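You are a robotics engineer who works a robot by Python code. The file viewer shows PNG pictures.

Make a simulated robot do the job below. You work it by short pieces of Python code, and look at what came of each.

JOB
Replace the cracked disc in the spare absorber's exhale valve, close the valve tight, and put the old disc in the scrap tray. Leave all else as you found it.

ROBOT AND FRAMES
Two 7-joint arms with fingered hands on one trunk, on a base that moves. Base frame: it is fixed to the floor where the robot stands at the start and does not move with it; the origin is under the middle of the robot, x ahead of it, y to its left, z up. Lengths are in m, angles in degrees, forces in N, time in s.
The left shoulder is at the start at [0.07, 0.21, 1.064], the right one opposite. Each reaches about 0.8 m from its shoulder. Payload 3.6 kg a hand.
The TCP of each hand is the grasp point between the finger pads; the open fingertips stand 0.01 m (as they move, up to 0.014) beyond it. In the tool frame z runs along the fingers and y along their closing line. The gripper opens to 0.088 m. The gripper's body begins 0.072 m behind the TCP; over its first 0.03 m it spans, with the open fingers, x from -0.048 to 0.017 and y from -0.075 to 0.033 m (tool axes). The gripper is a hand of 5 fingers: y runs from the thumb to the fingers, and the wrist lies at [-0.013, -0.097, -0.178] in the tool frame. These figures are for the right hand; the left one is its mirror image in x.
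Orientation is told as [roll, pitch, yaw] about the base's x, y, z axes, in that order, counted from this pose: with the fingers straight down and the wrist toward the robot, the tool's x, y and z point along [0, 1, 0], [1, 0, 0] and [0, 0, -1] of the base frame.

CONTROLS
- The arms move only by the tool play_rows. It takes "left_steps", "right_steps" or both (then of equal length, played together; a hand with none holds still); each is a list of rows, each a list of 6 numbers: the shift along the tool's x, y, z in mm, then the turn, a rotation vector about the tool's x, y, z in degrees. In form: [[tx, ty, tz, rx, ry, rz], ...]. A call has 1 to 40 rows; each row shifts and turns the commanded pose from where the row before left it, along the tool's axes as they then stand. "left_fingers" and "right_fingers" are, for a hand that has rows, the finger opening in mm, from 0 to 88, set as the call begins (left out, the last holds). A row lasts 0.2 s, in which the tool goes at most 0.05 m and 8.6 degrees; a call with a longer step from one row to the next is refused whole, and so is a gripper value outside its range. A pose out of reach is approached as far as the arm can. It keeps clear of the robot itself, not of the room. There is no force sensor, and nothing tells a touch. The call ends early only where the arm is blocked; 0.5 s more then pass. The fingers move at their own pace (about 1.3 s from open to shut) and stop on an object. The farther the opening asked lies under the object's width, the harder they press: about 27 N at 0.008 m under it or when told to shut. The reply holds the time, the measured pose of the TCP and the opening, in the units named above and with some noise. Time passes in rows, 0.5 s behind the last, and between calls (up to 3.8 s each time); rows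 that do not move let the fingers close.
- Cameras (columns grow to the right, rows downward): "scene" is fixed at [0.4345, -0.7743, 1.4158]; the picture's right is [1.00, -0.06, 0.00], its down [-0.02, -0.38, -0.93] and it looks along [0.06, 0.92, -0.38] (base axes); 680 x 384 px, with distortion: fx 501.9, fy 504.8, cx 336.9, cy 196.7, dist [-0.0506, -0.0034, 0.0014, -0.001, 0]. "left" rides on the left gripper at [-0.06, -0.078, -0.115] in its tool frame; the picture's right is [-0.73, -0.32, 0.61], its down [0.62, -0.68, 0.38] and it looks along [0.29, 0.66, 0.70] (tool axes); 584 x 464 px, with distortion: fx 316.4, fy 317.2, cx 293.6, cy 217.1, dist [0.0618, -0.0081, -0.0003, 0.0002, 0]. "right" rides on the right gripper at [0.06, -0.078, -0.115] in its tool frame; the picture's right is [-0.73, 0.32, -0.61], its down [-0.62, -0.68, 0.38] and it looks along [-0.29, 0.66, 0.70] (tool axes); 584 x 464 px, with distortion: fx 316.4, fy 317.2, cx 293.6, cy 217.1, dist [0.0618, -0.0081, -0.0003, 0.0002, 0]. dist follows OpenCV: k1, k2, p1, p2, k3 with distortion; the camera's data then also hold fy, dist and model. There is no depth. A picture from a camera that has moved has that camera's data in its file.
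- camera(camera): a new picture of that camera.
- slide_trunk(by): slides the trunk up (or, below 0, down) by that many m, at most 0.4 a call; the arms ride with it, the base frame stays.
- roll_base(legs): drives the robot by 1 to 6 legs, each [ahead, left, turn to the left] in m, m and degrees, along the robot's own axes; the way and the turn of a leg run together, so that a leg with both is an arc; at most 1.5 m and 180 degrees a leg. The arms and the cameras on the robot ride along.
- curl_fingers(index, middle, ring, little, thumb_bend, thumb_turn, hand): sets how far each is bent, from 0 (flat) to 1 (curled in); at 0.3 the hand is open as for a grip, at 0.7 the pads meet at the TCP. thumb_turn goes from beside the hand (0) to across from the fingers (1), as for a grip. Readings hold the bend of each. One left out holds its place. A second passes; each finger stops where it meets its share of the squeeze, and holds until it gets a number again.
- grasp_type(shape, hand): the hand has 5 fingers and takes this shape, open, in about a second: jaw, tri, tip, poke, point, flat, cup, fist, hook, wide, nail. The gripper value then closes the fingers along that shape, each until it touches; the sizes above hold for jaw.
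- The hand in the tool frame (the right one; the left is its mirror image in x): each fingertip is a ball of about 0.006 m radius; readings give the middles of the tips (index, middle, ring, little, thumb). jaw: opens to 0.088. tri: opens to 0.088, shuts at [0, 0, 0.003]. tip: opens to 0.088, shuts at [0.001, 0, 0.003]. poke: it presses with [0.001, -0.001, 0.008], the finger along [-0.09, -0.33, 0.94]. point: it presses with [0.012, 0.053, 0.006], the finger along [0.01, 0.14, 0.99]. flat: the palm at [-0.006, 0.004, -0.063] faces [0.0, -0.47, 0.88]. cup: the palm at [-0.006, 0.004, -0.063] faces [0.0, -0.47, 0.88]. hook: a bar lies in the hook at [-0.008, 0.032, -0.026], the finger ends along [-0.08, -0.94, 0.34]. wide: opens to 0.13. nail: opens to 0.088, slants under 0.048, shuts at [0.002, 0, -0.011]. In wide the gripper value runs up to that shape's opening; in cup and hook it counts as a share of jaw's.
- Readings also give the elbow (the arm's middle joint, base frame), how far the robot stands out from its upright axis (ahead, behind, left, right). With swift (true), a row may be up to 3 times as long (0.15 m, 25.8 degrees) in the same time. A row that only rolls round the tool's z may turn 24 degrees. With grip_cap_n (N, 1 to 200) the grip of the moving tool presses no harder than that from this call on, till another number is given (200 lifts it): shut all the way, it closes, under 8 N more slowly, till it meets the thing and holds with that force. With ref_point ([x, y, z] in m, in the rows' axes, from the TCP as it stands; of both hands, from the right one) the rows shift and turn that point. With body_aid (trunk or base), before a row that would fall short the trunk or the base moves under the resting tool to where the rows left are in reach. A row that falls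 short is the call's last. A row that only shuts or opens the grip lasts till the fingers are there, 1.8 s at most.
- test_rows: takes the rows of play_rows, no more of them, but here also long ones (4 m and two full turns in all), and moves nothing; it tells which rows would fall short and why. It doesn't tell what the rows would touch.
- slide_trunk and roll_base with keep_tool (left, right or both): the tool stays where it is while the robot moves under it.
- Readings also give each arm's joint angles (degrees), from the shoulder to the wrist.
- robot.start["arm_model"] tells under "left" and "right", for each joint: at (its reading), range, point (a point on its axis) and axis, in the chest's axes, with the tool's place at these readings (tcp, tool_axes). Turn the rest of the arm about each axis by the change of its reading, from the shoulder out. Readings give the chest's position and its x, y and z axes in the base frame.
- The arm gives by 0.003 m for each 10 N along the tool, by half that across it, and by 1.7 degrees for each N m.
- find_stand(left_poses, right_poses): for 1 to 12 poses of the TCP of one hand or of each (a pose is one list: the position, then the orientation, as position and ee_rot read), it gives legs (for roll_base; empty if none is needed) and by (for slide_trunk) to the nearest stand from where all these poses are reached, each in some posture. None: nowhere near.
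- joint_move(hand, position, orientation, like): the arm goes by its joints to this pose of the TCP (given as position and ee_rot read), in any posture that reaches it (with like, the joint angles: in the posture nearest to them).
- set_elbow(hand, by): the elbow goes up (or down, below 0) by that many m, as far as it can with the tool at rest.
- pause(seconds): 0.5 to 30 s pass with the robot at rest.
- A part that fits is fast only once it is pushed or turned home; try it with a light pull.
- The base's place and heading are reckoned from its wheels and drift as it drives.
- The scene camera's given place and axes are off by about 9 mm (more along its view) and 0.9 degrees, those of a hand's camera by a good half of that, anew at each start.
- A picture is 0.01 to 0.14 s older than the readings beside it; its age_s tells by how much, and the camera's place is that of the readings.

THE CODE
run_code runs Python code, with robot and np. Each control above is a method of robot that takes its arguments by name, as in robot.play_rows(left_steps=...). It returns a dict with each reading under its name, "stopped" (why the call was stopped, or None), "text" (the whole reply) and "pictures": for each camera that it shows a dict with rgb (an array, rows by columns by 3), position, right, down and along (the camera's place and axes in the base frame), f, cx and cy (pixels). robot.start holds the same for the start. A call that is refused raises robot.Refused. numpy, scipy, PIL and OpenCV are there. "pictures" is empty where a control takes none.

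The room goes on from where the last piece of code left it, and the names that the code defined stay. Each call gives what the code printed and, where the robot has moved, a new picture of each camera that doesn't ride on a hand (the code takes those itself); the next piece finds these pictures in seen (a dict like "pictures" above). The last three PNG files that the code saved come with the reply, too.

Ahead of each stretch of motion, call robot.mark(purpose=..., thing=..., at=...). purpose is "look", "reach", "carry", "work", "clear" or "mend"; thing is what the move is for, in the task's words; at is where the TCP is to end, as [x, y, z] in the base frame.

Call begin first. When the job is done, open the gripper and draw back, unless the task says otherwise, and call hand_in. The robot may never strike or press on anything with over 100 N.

Request:
begin()

```text
The code runs in /workdir/runs/start0.
clock: 0.0
left_position: [0.2991, 0.4499, 1.0975]
left_ee_rot: [0.1, 0.1, 0.0]
left_opening: 0.0876
left_shape: jaw
left_bend: [0.3, 0.3, 0.3, 0.3, 0.3, 0.97]
left_fingertips: [[-0.0054, 0.0495, 0.0015], [0.0094, 0.0506, 0.0025], [0.0226, 0.0498, -0.0004], [0.0362, 0.0479, -0.0167], [0.0005, -0.0495, 0.0012]]
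left_joint angles: [59.0, 129.9, -33.4, 119.3, 120.9, -69.0, 4.1]
left_elbow: [-0.0775, 0.4578, 1.1791]
right_position: [0.444, 0.0483, 1.172]
right_ee_rot: [0.1, 0.0, 0.0]
right_opening: 0.0873
right_shape: jaw
right_bend: [0.3, 0.3, 0.3, 0.3, 0.3, 0.97]
right_fingertips: [[0.0044, 0.0488, 0.0019], [-0.0091, 0.0501, 0.0023], [-0.0231, 0.0505, 0.0005], [-0.0355, 0.0481, -0.0158], [0.0001, -0.0506, 0.001]]
right_joint angles: [147.1, 10.6, -103.8, 89.3, 110.1, -80.8, 74.8]
right_elbow: [0.243, -0.2397, 1.3165]
trunk travel left (down, up): [-0.6, 0.34]
robot x, y, heading: [-0.0014, 0.0035, -0.2]
stands out: [0.509, 0.267, 0.536, 0.3]
chest position: [0.001, 0.0023, 1.0635]
chest axes: [[1.0, 0.0, -0.0012], [0.0, 1.0, -0.0016], [0.0012, 0.0016, 1.0]]
at 0 s; pictures: scene
```

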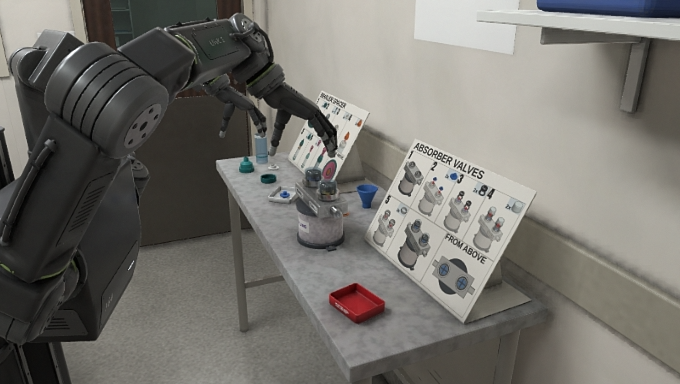

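```python
import numpy as np, cv2
from PIL import Image
print(robot.start.keys())
print(robot.start['arm_model'])
P={}
for c in ['scene','left','right']:
    r=robot.camera(camera=c)
    P[c]=r['pictures'][c]
    print({k:v for k,v in P[c].items() if k!='rgb'})
def save(a,name,s=1,crop=None):
    im=Image.fromarray(a)
    if crop: im=im.crop(crop)
    im=im.resize((int(im.width*s),int(im.height*s)),Image.LANCZOS)
    im.save(name)
save(P['scene']['rgb'],'s.png',4,(220,80,560,340))
save(P['left']['rgb'],'l.png',2)
save(P['right']['rgb'],'r.png',2)
```

```text
dict_keys(['stopped', 'text', 'clock', 'left_position', 'left_ee_rot', 'left_opening', 'left_shape', 'left_bend', 'left_fingertips', 'left_joint angles', 'left_elbow', 'right_position', 'right_ee_rot', 'right_opening', 'right_shape', 'right_bend', 'right_fingertips', 'right_joint angles', 'right_elbow', 'trunk travel left (down, up)', 'robot x, y, heading', 'stands out', 'chest position', 'chest axes', 'pictures', 'arm_model'])
{'left': {'at': [59.02, 129.91, -33.37, 119.28, 120.94, -68.97, 4.13], 'range': [[-66.0, 170.0], [-23.0, 147.0], [-147.0, 147.0], [2.0, 144.0], [-164.0, 164.0], [-81.0, 81.0], [-172.0, 172.0]], 'point': [[0.0687, 0.1407, 0.0004], [0.0687, 0.2086, 0.0006], [0.0181, 0.2792, 0.031], [-0.0771, 0.454, 0.1166], [0.0095, 0.4722, 0.1577], [0.1995, 0.4588, 0.2121], [0.2326, 0.4589, 0.1683]], 'axis': [[0.0, -1.0, -0.0016], [0.5137, -0.0014, 0.858], [0.5505, -0.7665, -0.3308], [0.2671, 0.5371, -0.8001], [-0.9591, 0.0677, -0.2748], [-0.0573, -0.9973, -0.046], [-0.6029, -0.0021, 0.7978]], 'slides': [False, False, False, False, False, False, False], 'tcp': [0.2966, 0.4466, 0.0344], 'tool_axes': [[-0.0002, 1.0, 0.0026], [1.0, 0.0002, 0.0014], [0.0014, 0.0026, -1.0]]}, 'right': {'at': [147.13, 10.57, -103.81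, 89.3, 110.11, -80.77, 74.85], 'range': [[-66.0, 170.0], [-23.0, 147.0], [-147.0, 147.0], [2.0, 144.0], [-164.0, 164.0], [-81.0, 81.0], [-172.0, 172.0]], 'point': [[0.0687, -0.144, 0.0], [0.0687, -0.212, -0.0001], [0.1177, -0.229, 0.0759], [0.2407, -0.2408, 0.2539], [0.2844, -0.1578, 0.2809], [0.3446, 0.0308, 0.2872], [0.3778, 0.0309, 0.2434]], 'axis': [[0.0, -1.0, -0.0016], [0.8405, 0.0009, -0.5418], [0.5326, -0.1847, 0.826], [-0.7925, 0.2338, 0.5633], [0.3036, 0.9523, 0.0319], [0.7692, -0.2647, 0.5816], [0.6037, 0.0027, -0.7972]], 'slides': [False, False, False, False, False, False, False], 'tcp': [0.4419, 0.044, 0.1097], 'tool_axes': [[0.0011, 1.0, 0.0042], [1.0, -0.0012, 0.0023], [0.0024, 0.0042, -1.0]]}}
{'position': array([ 0.4345, -0.7743,  1.4158]), 'right': array([ 0.998 , -0.0626,  0.    ]), 'down': array([-0.0236, -0.3757, -0.9264]), 'along': array([ 0.058 ,  0.9246, -0.3765]), 'f': 501.9, 'cx': 336.9, 'cy': 196.7, 'fy': 504.8, 'dist': array([-0.0506, -0.0034,  0.0014, -0.001 ,  0.    ]), 'model': 'radial', 'age_s': 0.041}
{'position': array([0.2219, 0.3905, 1.2112]), 'right': array([-0.3222, -0.7262, -0.6073]), 'down': array([-0.6811,  0.6234, -0.3841]), 'along': array([ 0.6575,  0.2899, -0.6954]), 'f': 316.4, 'cx': 293.6, 'cy': 217.1, 'fy': 317.2, 'dist': array([ 0.0618, -0.0081, -0.0003,  0.0002,  0.    ]), 'model': 'radial', 'age_s': 0.027}
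{'position': array([0.3662, 0.1082, 1.2873]), 'right': array([ 0.3218, -0.7266,  0.607 ]), 'down': array([-0.681 , -0.623 , -0.3848]), 'along': array([ 0.6578, -0.2896, -0.6953]), 'f': 316.4, 'cx': 293.6, 'cy': 217.1, 'fy': 317.2, 'dist': array([ 0.0618, -0.0081, -0.0003,  0.0002,  0.    ]), 'model': 'radial', 'age_s': 0.044}
at 0 s; pictures: s.png, l.png, r.png
```

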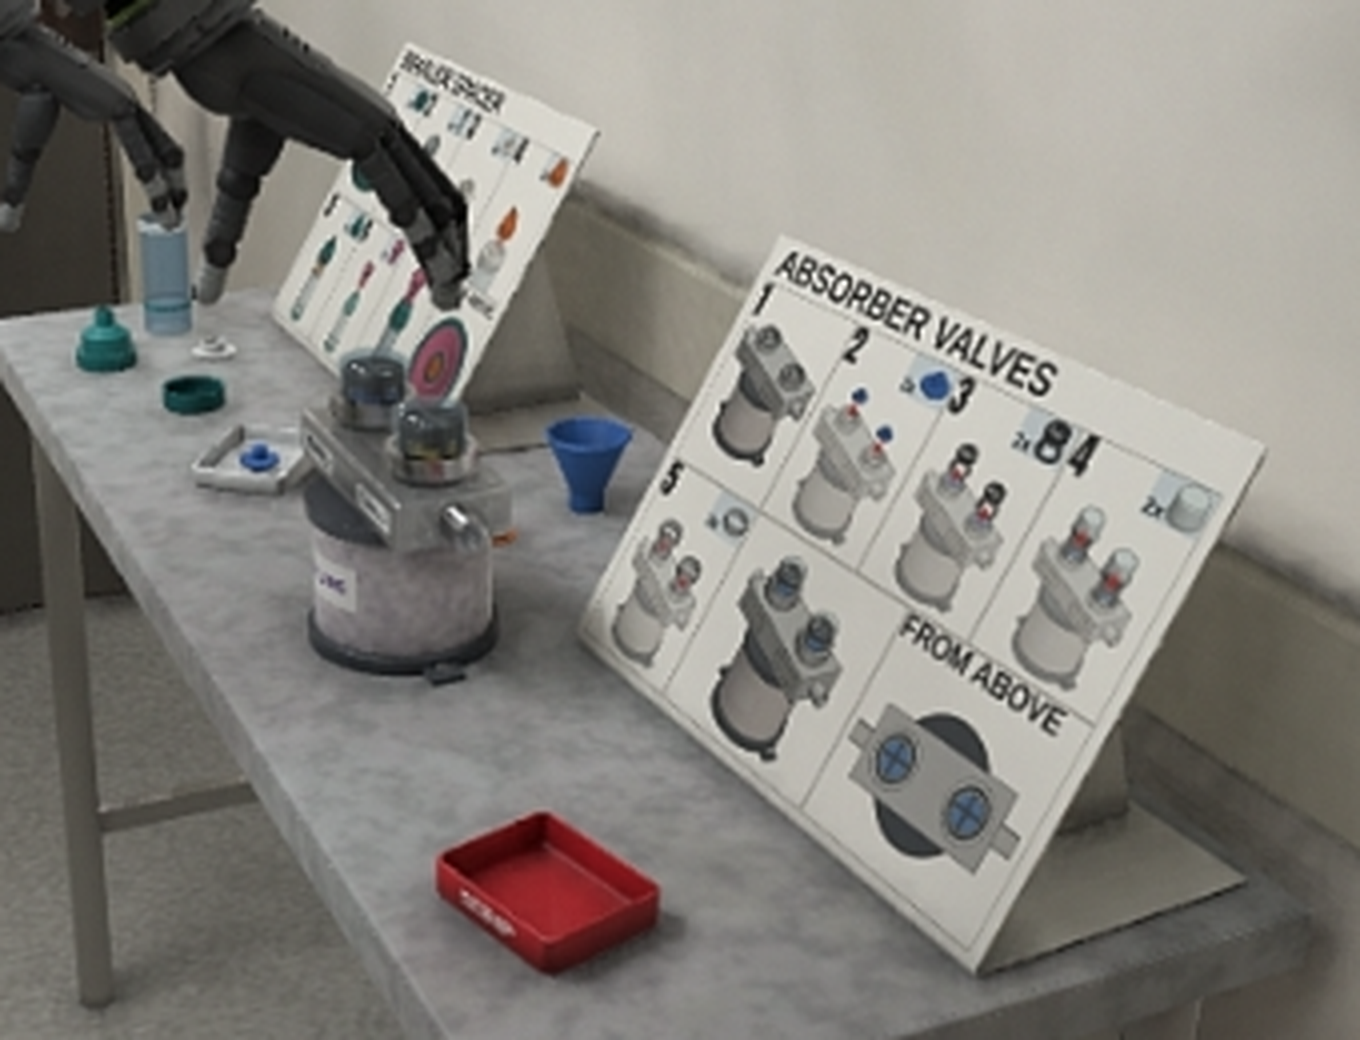

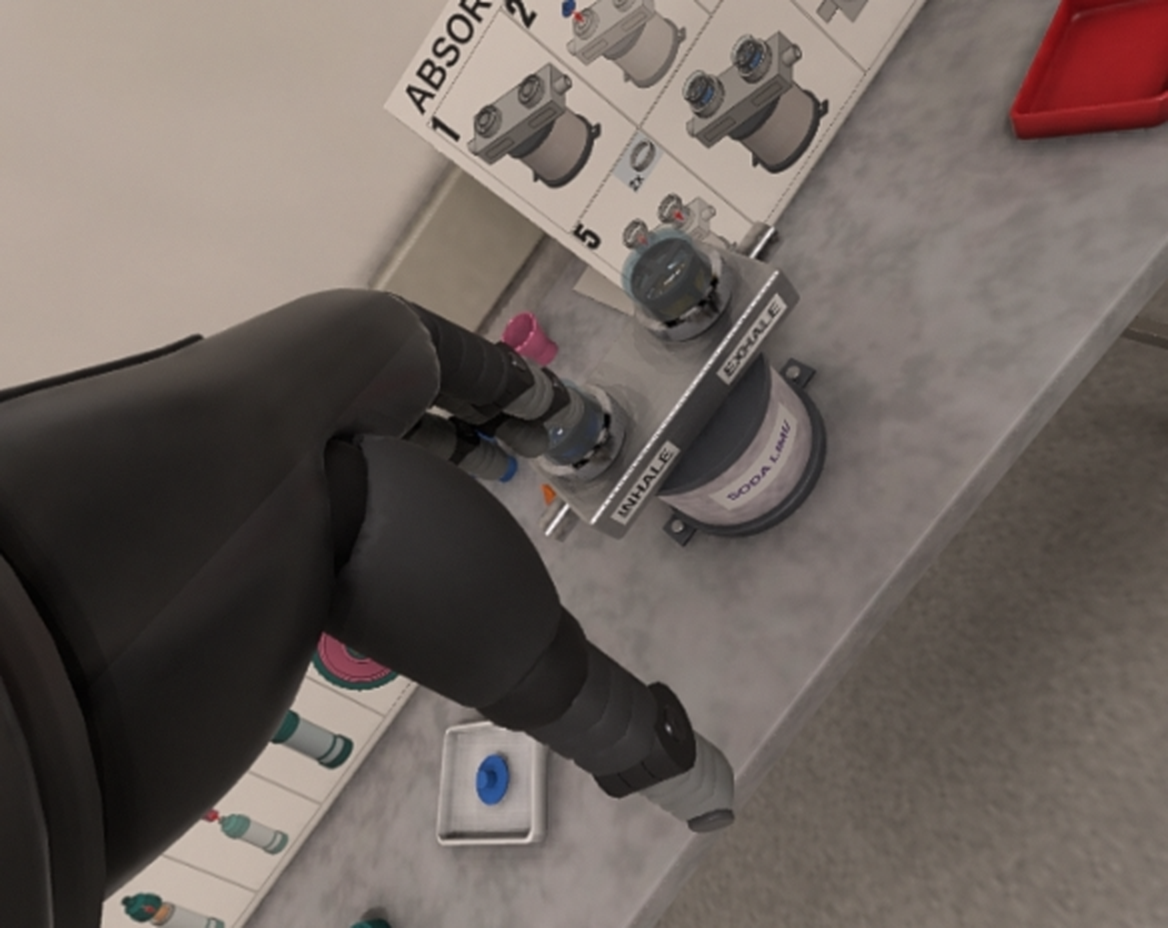

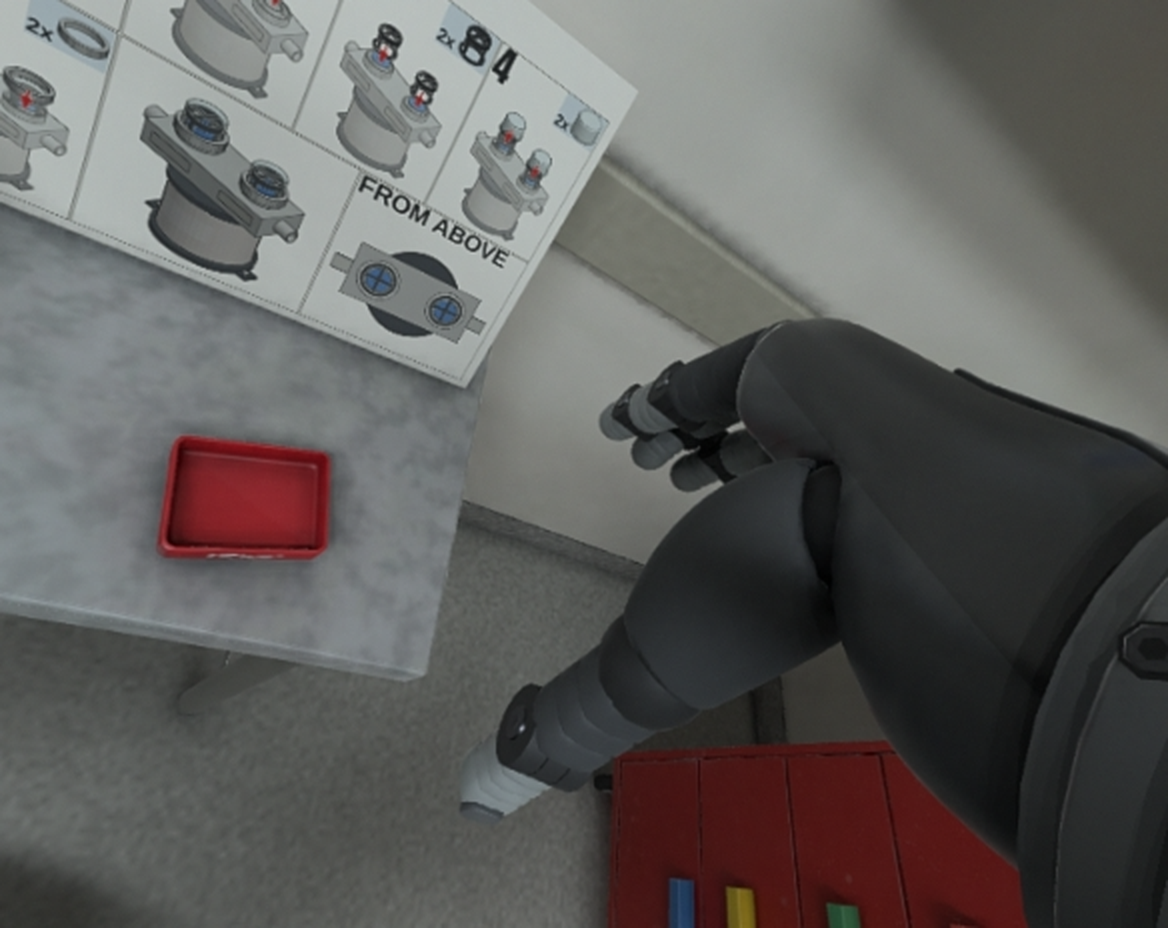

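```python
def grab(c,n=6):
    ps=[robot.camera(camera=c)['pictures'][c] for _ in range(n)]
    p=dict(ps[-1]); p['rgb']=np.clip(np.mean([q['rgb'].astype(float) for q in ps],0),0,255).astype(np.uint8)
    for k in ['position','right','down','along']:
        p[k]=np.mean([np.array(q[k]) for q in ps],0)
    return p
P0={c:grab(c) for c in ['scene','left','right']}
save(P0['scene']['rgb'],'s.png',10,(260,155,380,260))
save(P0['left']['rgb'],'l.png',6,(250,80,430,290))
save(P0['right']['rgb'],'r.png',4,(0,0,330,200))
```

```text
at 0 s; pictures: s.png, l.png, r.png
```

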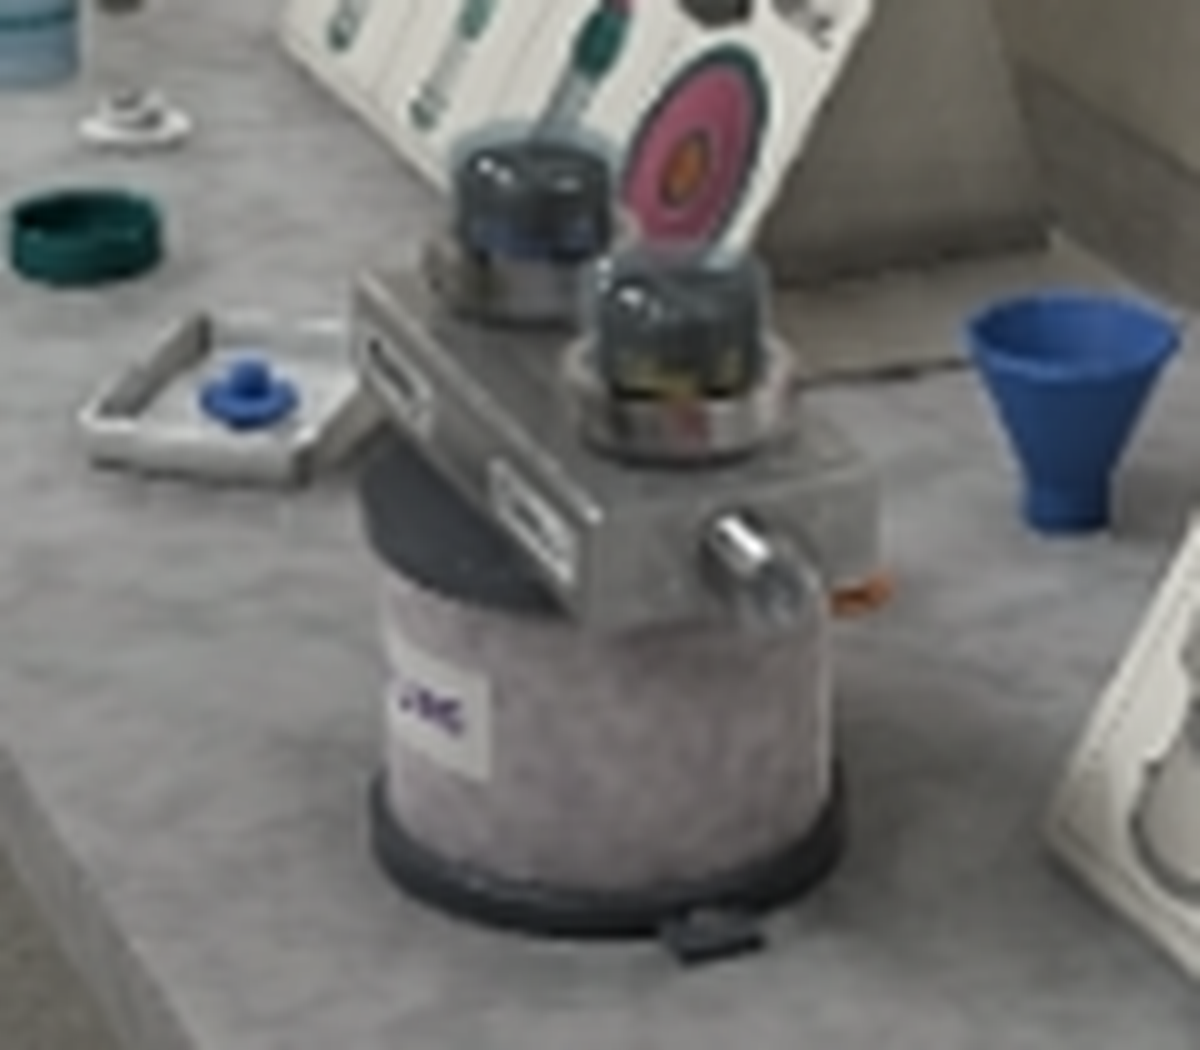

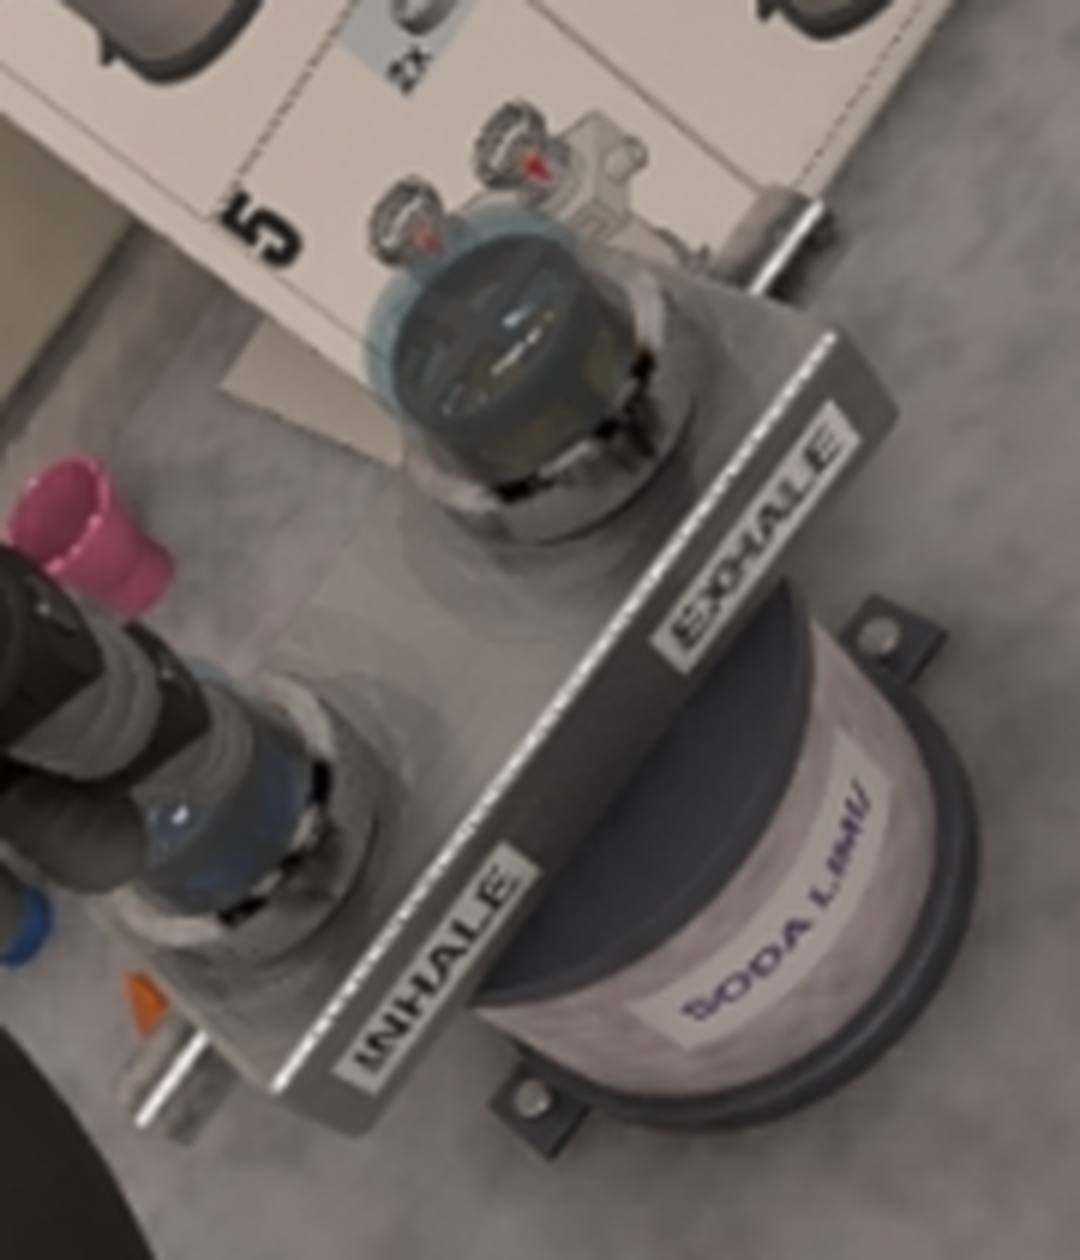

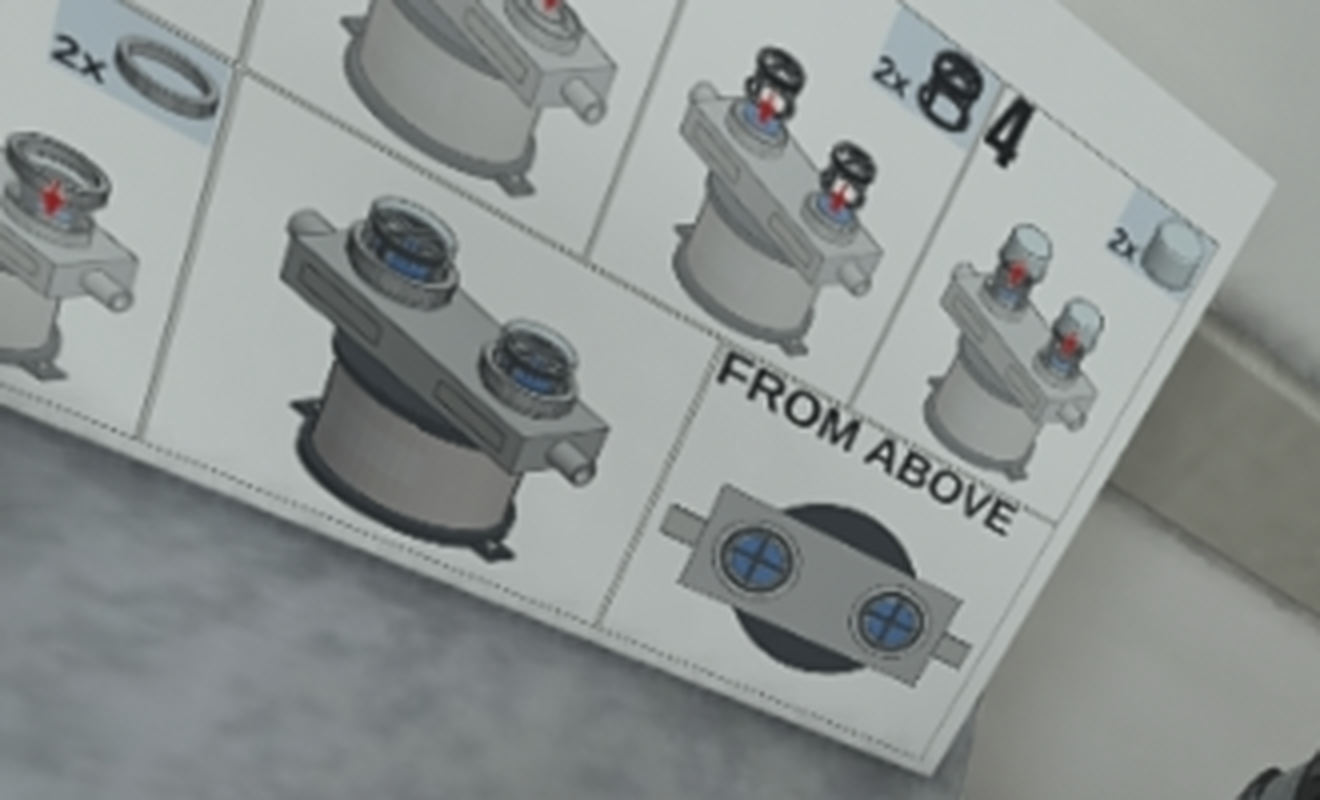

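```python
from scipy.spatial.transform import Rotation as Rot
from scipy.optimize import least_squares
def Kof(p): return np.array([[p['f'],0,p['cx']],[0,p['fy'],p['cy']],[0,0,1.]])
def Rof(p): return np.array([p['right'],p['down'],p['along']],float)
def ray(p,uv):
    x=cv2.undistortPoints(np.array([[uv]],float),Kof(p),np.array(p['dist'],float))[0,0]
    d=Rof(p).T@np.array([x[0],x[1],1]); return np.array(p['position'],float),d/np.linalg.norm(d)
def proj(p,X):
    X=np.atleast_2d(np.array(X,float)); Xc=(X-np.array(p['position']))@Rof(p).T
    return cv2.projectPoints(Xc.reshape(-1,1,3),np.zeros(3),np.zeros(3),Kof(p),np.array(p['dist'],float))[0][:,0]
def tri(*obs):
    A=np.zeros((3,3));b=np.zeros(3);rs=[]
    for p,uv in obs:
        o,d=ray(p,uv);M=np.eye(3)-np.outer(d,d);A+=M;b+=M@o;rs.append((o,M))
    X=np.linalg.solve(A,b)
    return X.round(4),[round(float(np.linalg.norm(M@(X-o))),4) for o,M in rs]
def onz(p,uv,z):
    o,d=ray(p,uv); return (o+d*(z-o[2])/d[2]).round(4)
def cs(x,y,s,ox,oy): return (ox+x/s-0.5,oy+y/s-0.5)
S,L,R=P0['scene'],P0['left'],P0['right']
s=lambda x,y:cs(x,y,10,260,155); l=lambda x,y:cs(x,y,6,250,80)
l2=lambda x,y:cs(x,y,2,0,0); s4=lambda x,y:cs(x,y,4,220,80)
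print('block front top right',tri((S,s(597,515)),(L,l(833,337))))
print('block front top left',tri((S,s(360,278)),(L,l(276,1090))))
print('block front bottom right',tri((S,s(590,635)),(L,l(900,412))))
print('tab bolt',tri((S,s(712,925)),(L,l(880,635))))
print('dome top',tri((S,s(677,275)),(L,l(470,305))))
print('new disc knob',tri((S,s(250,368)),(L,l2(485,777))))
print('card corner bottom right',tri((S,s4(978,975)),(R,l2(466,387))))
print('card corner top right',tri((S,s4(1266,447)),(R,l2(638,91))))
print('card corner top left',tri((S,s4(781,235)),(L,l2(384,106))))
print('scrap tray rim corners',tri((S,s4(437,858)),(R,l2(160,550)),(L,l2(1013,117))), tri((S,s4(550,945)),(R,l2(325,552))),tri((S,s4(660,895)),(R,l2(329,452))),tri((S,s4(547,813)),(R,l2(177,437))))
save(L['rgb'],'l.png',10,(205,345,290,435))
save(S['rgb'],'s.png',8,(370,135,540,260))
save(L['rgb'],'l2.png',6,(220,0,440,140))
```

```text
block front top right (array([0.4685, 0.3593, 0.9377]), [0.009, 0.009])
block front top left (array([0.4094, 0.517 , 0.943 ]), [0.0104, 0.0104])
block front bottom right (array([0.4679, 0.3567, 0.9078]), [0.0109, 0.0109])
tab bolt (array([0.4997, 0.3849, 0.8117]), [0.0112, 0.0112])
dome top (array([0.489 , 0.4025, 0.9839]), [0.0084, 0.0084])
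new disc knob (array([0.3711, 0.7234, 0.8376]), [0.013, 0.013])
card corner bottom right (array([0.7496, 0.0448, 0.8089]), [0.0095, 0.0095])
card corner top right (array([0.8792, 0.1008, 1.0653]), [0.0042, 0.0042])
card corner top left (array([0.7181, 0.4807, 1.0682]), [0.0045, 0.0045])
scrap tray rim corners (array([0.5048, 0.1628, 0.8232]), [0.0331, 0.0242, 0.0505]) (array([0.5372, 0.0595, 0.8251]), [0.0111, 0.0111]) (array([0.5992, 0.1008, 0.826 ]), [0.0124, 0.0124]) (array([0.5466, 0.1781, 0.8277]), [0.0106, 0.0106])
at 0 s; pictures: l.png, s.png, l2.png
```

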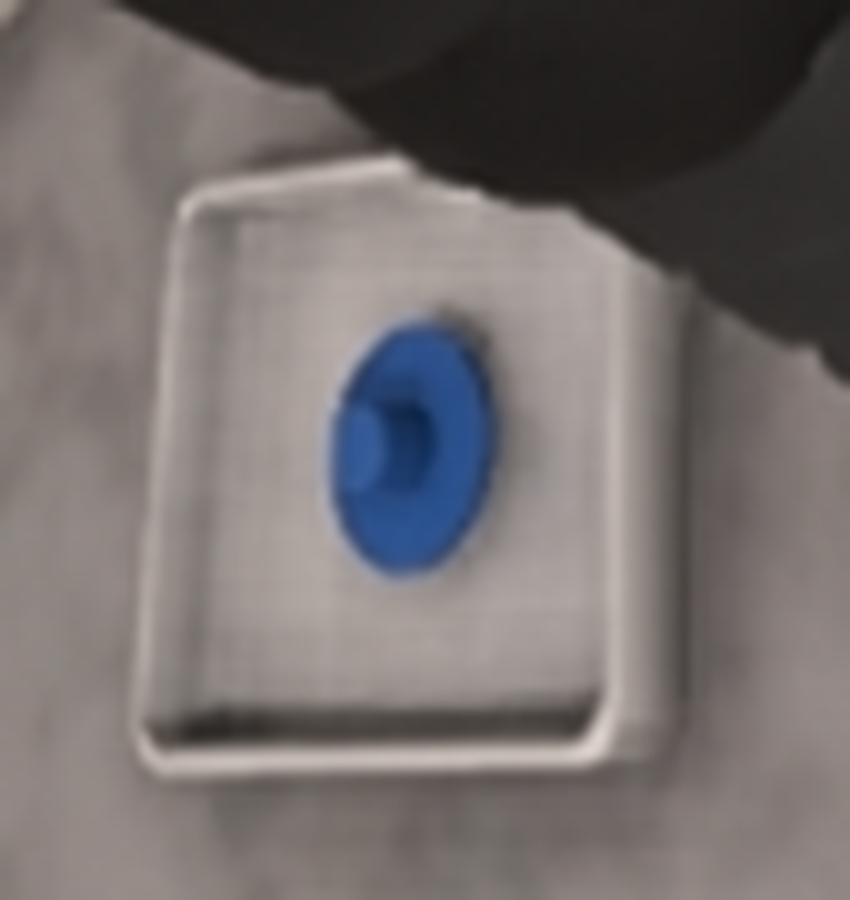

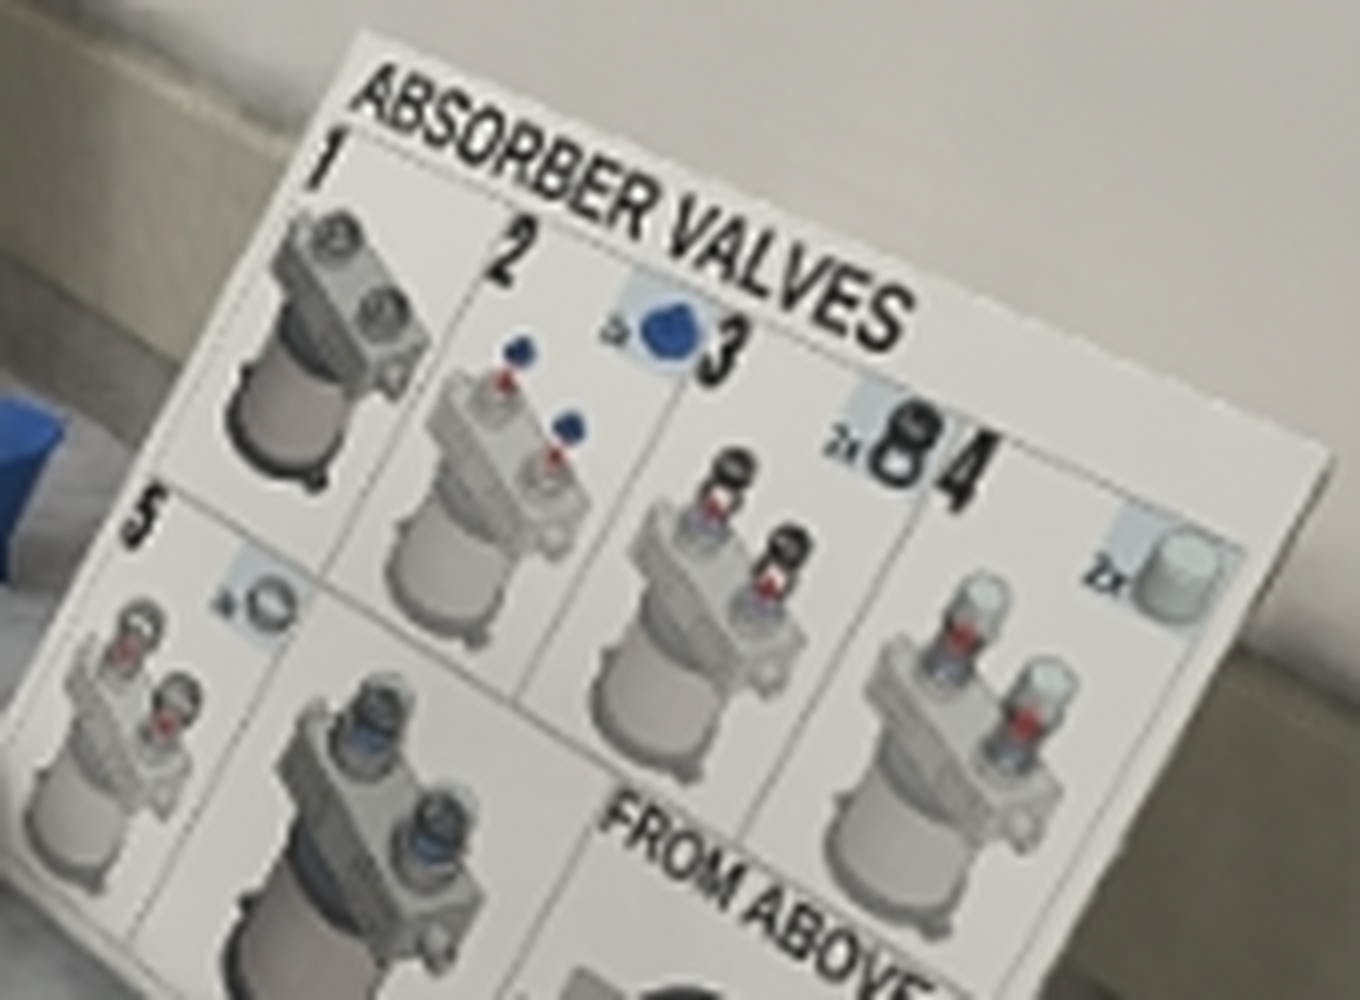

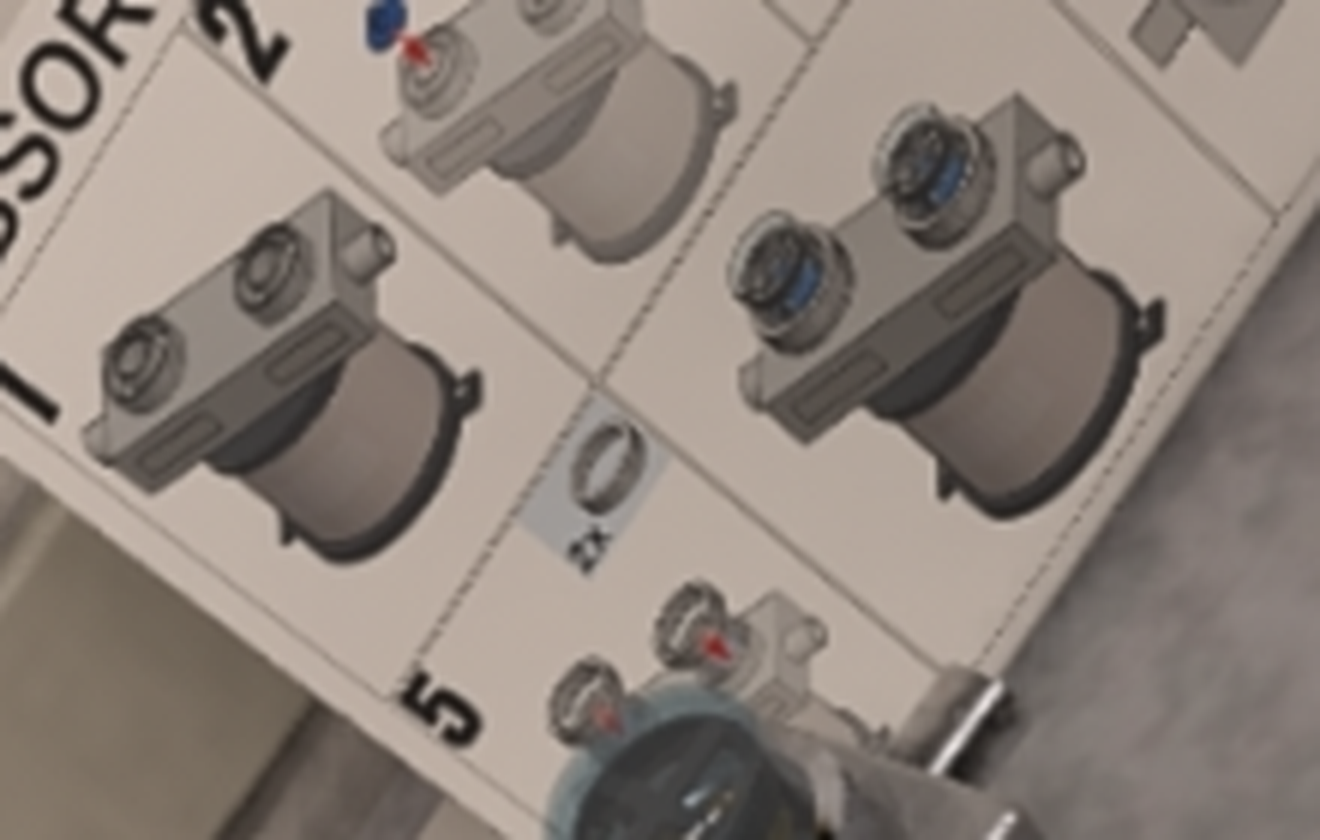

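```python
R0=np.array([[0,1,0],[1,0,0],[0,0,-1.]]).T
def Rrpy(rpy): return Rot.from_euler('xyz',rpy,degrees=True).as_matrix()@R0
def rpyR(Rm): return Rot.from_matrix(Rm@R0.T).as_euler('xyz',degrees=True)
def rd(n=5,h='left'):
    rs=[robot.camera(camera='scene') for _ in range(n)]
    return rs
r=robot.camera(camera='left'); print(r.keys()); print(r['text'])
def rows_between(p0,Ra,p1,Rb,n):
    rows=[];rv=Rot.from_matrix(Ra.T@Rb).as_rotvec()
    Rc=Ra.copy()
    for i in range(n):
        t=Rc.T@(np.array(p1)-np.array(p0))/n
        rows.append([*(t*1000),*np.degrees(rv/n)])
        Rc=Rc@Rot.from_rotvec(rv/n).as_matrix()
    return [[float(x) for x in q] for q in rows]
p0=np.array(robot.start['left_position']);Ra=Rrpy(robot.start['left_ee_rot'])
V=np.array([0.49,0.40,0.955])
rows=rows_between(p0,Ra,V,Rrpy([0,0,0]),6)
for sg in (1,-1):
    t=robot.test_rows(left_steps=rows+[[0,0,0,0,0,sg*10.]]*18)
    print(sg,t['text'])
```

```text
dict_keys(['stopped', 'text', 'taken', 'pictures'])
taken
1 left hand would fall short: row 16, 17, 18, 19, 20, 21, 22, 23, 24 (row 16: joint 5, 6 at its end (1 is at the shoulder); short by 0.001 m and 10.0 degrees; no clear posture reaches the last pose from here; it does with the base 0.1 m ahead and 0.0 to the left and the trunk moved by 0.15; it does with the tool turned by [0.0, -30.0, 0.0] degrees about the base axes; with body_aid the robot looks for a place from which the rows are in reach)
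left fingertips at the last pose, as now bent (base frame): [[0.44, 0.404, 0.953], [0.439, 0.39, 0.952], [0.439, 0.376, 0.955], [0.441, 0.363, 0.971], [0.539, 0.399, 0.954]]
-1 left hand would fall short: row 17, 18, 19, 20, 21, 22, 23, 24 (row 17: joint 2, 6 at its end (1 is at the shoulder); short by 0.001 m and 10.0 degrees; no clear posture reaches the last pose from here; it does with the base 0.1 m ahead and 0.0 to the left and the trunk moved by 0.15; it does with the tool turned by [0.0, -30.0, 0.0] degrees about the base axes; with body_aid the robot looks for a place from which the rows are in reach)
left fingertips at the last pose, as now bent (base frame): [[0.44, 0.404, 0.953], [0.439, 0.39, 0.952], [0.439, 0.376, 0.955], [0.441, 0.363, 0.971], [0.539, 0.399, 0.954]]
at 0 s; pictures: scene
```

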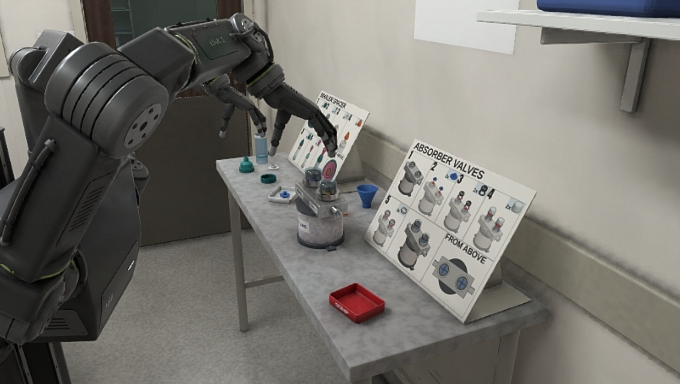

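```python
ps=[robot.camera(camera='left')['pictures']['left'] for _ in range(12)]
print(np.array([p['position'] for p in ps]))
print(np.array([rpyR(Rof(p).T) for p in ps]).std(0))
pm=np.mean([p['position'] for p in ps],0); Rm=np.mean([Rof(p).T for p in ps],0)
print(Ra.T@(pm-p0)); print((Ra.T@Rm).T)
print(robot.start['left_position'],robot.start['left_ee_rot'])
save(P0['left']['rgb'],'l.png',2)
```

```text
[[0.2219 0.3905 1.2112]
 [0.2219 0.3905 1.2112]
 [0.2219 0.3905 1.2112]
 [0.2219 0.3905 1.2112]
 [0.2219 0.3905 1.2112]
 [0.2219 0.3905 1.2112]
 [0.2219 0.3905 1.2112]
 [0.2219 0.3905 1.2112]
 [0.2219 0.3905 1.2112]
 [0.2219 0.3905 1.2112]
 [0.2219 0.3905 1.2112]
 [0.2219 0.3905 1.2112]]
[0.00000000e+00 7.10542736e-15 0.00000000e+00]
[-0.0592017  -0.07739833 -0.11366859]
[[-0.72725981 -0.32113957  0.60659304]
 [ 0.6227266  -0.68042858  0.38637561]
 [ 0.28868786  0.6587127   0.6947563 ]]
[0.2991, 0.4499, 1.0975] [0.1, 0.1, 0.0]
at 0 s; pictures: l.png
```

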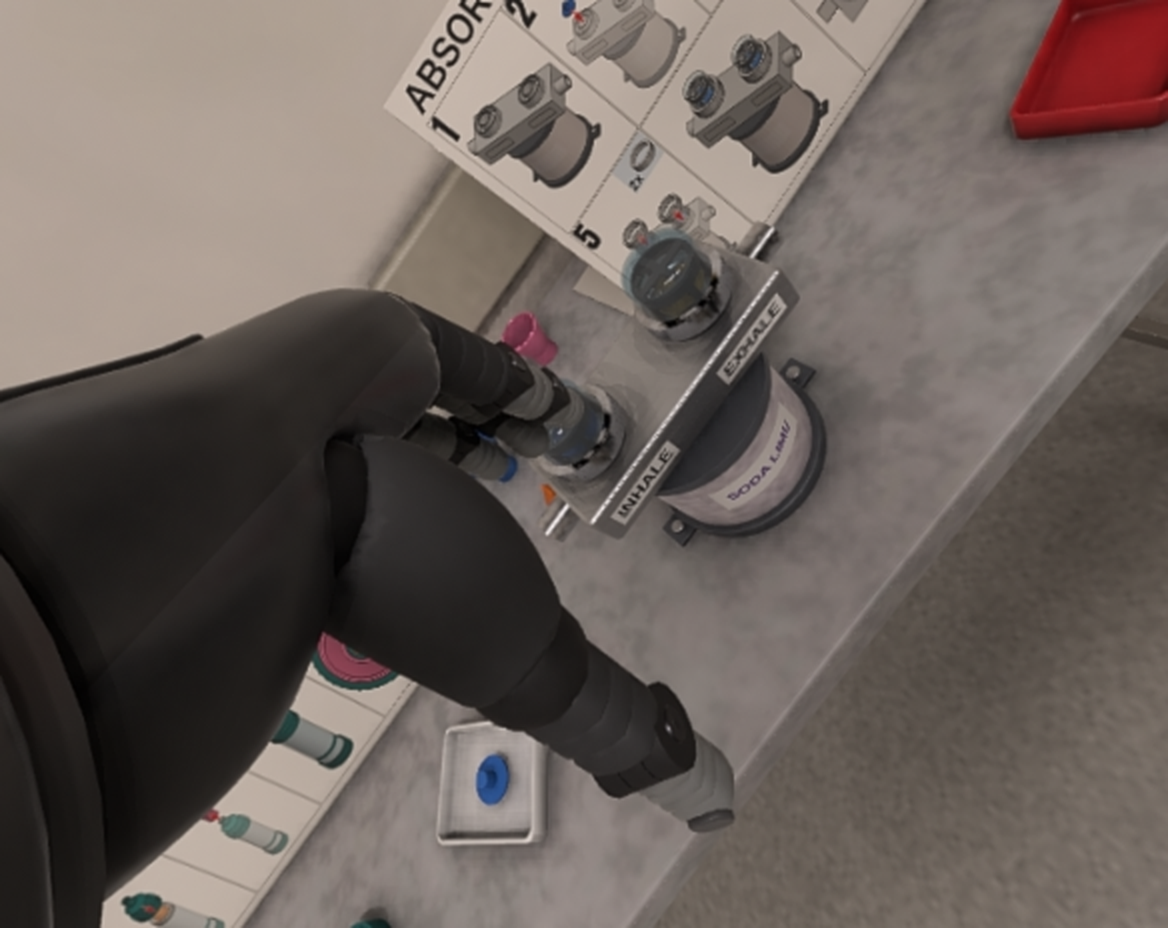

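```python
LOG=[]; PICS={'start':P0['left']}
TC=np.array([-0.06,-0.078,-0.115])
RTC=Ra.T@Rm  # camera axes in tool (columns), nominal, refined later
U_,_,Vt_=np.linalg.svd(RTC); RTC=U_@Vt_
cmd={'p':np.array([0.2995,0.4502,1.0968]),'R':Rrpy([0.1,0.05,0])}
def mkrows(wps,pc=None,Rc=None):
    # wps: list of (pos, R, n)
    pc=cmd['p'] if pc is None else pc; Rc=cmd['R'] if Rc is None else Rc
    rows=[]
    for p,Rm_,n in wps:
        rows+=rows_between(pc,Rc,np.array(p,float),Rm_,n); pc=np.array(p,float);Rc=Rm_
    return rows,pc,Rc
def report(r):
    global last
    last=r
    p=np.array(r['left_position']);Rm_=Rrpy(r['left_ee_rot'])
    dr=np.degrees(Rot.from_matrix(Rm_@cmd['R'].T).as_rotvec())
    LOG.append((r['clock'],cmd['p'].copy(),cmd['R'].copy(),p,Rm_,r['left_opening']))
    print('t',r['clock'],'stop',r['stopped'],'pos',p,'rot',r['left_ee_rot'],'err mm',((p-cmd['p'])*1000).round(1),'deg',dr.round(2),'open',r['left_opening'])
    print('   joints',r['left_joint angles'],'bend',r['left_bend'])
def go(wps,fingers=None,**kw):
    rows,pc,Rc=mkrows(wps)
    a=dict(left_steps=rows,**kw)
    if fingers is not None: a['left_fingers']=fingers
    r=robot.play_rows(**a)
    cmd['p'],cmd['R']=pc,Rc
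    report(r)
    if r['stopped']: print(r['text'])
    return r
def Y(y): return Rrpy([0,0,y])
def shot(name,c='left',n=4):
    PICS[name]=grab(c,n); PICS[name]['cmd']=(cmd['p'].copy(),cmd['R'].copy()); PICS[name]['tips']=np.array(last['left_fingertips'])
    return PICS[name]
robot.mark(purpose='reach',thing='ring of the exhale valve',at=[0.49,0.40,0.955])
r=robot.grasp_type(shape='tri',hand='left'); report(r); print(r['left_fingertips'])
shot('a0')
r=go([([0.42,0.43,1.075],Y(-25),5)],fingers=80)
print(r['text'])
shot('a1')
save(PICS['a0']['rgb'],'l0.png',2);save(PICS['a1']['rgb'],'l.png',2)
```

```text
t 0.9 stop None pos [0.2992 0.4501 1.0977] rot [0.0, 0.1, 0.0] err mm [-0.3 -0.1  0.9] deg [-0.1   0.05  0.  ] open 0.0862
   joints [59.0, 129.9, -33.3, 119.2, 121.0, -69.0, 4.1] bend [0.31, 0.3, 0.92, 0.93, 0.3, 0.97]
[[-0.007, 0.0484, 0.0014], [0.007, 0.0505, 0.0023], [0.0206, -0.0057, -0.0431], [0.0312, -0.007, -0.0471], [0.0005, -0.0495, 0.0012]]
t 3.3 stop None pos [0.4195 0.4283 1.0746] rot [0.0, 0.0, -25.0] err mm [-0.5 -1.7 -0.4] deg [0. 0. 0.] open 0.0793
   joints [23.8, 109.6, -4.9, 101.7, 122.1, -69.1, -15.8] bend [0.33, 0.33, 0.95, 0.96, 0.36, 0.98]
clock: 3.3
left_position: [0.4195, 0.4283, 1.0746]
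left_ee_rot: [0.0, 0.0, -25.0]
left_opening: 0.0793
left_shape: tri
left_bend: [0.33, 0.33, 0.95, 0.96, 0.36, 0.98]
left_fingertips: [[-0.0066, 0.0462, 0.0034], [0.0067, 0.0461, 0.0035], [0.0212, -0.006, -0.0463], [0.0303, -0.0065, -0.0519], [0.0001, -0.0465, 0.0015]]
left_joint angles: [23.8, 109.6, -4.9, 101.7, 122.1, -69.1, -15.8]
left_elbow: [0.0554, 0.4996, 1.17]
right_position: [0.4441, 0.0485, 1.1724]
right_ee_rot: [0.0, 0.1, 0.0]
right_opening: 0.0873
right_shape: jaw
right_bend: [0.3, 0.3, 0.3, 0.3, 0.3, 0.97]
right_fingertips: [[0.0044, 0.0488, 0.0019], [-0.0091, 0.0501, 0.0023], [-0.0231, 0.0505, 0.0005], [-0.0355, 0.0481, -0.0158], [0.0001, -0.0506, 0.001]]
right_joint angles: [147.2, 10.5, -103.8, 89.3, 110.2, -80.9, 74.8]
right_elbow: [0.2409, -0.236, 1.3187]
left joints allow a turn about the tool's z of: [40.0, -110.0]
trunk travel left (down, up): [-0.6, 0.34]
robot x, y, heading: [-0.0014, 0.0035, -0.2]
stands out: [0.509, 0.267, 0.568, 0.3]
chest position: [0.0028, 0.0014, 1.0634]
chest axes: [[1.0, 0.0, -0.0017], [0.0, 1.0, -0.0017], [0.0017, 0.0017, 1.0]]
at 3 s; pictures: scene, l0.png, l.png
```

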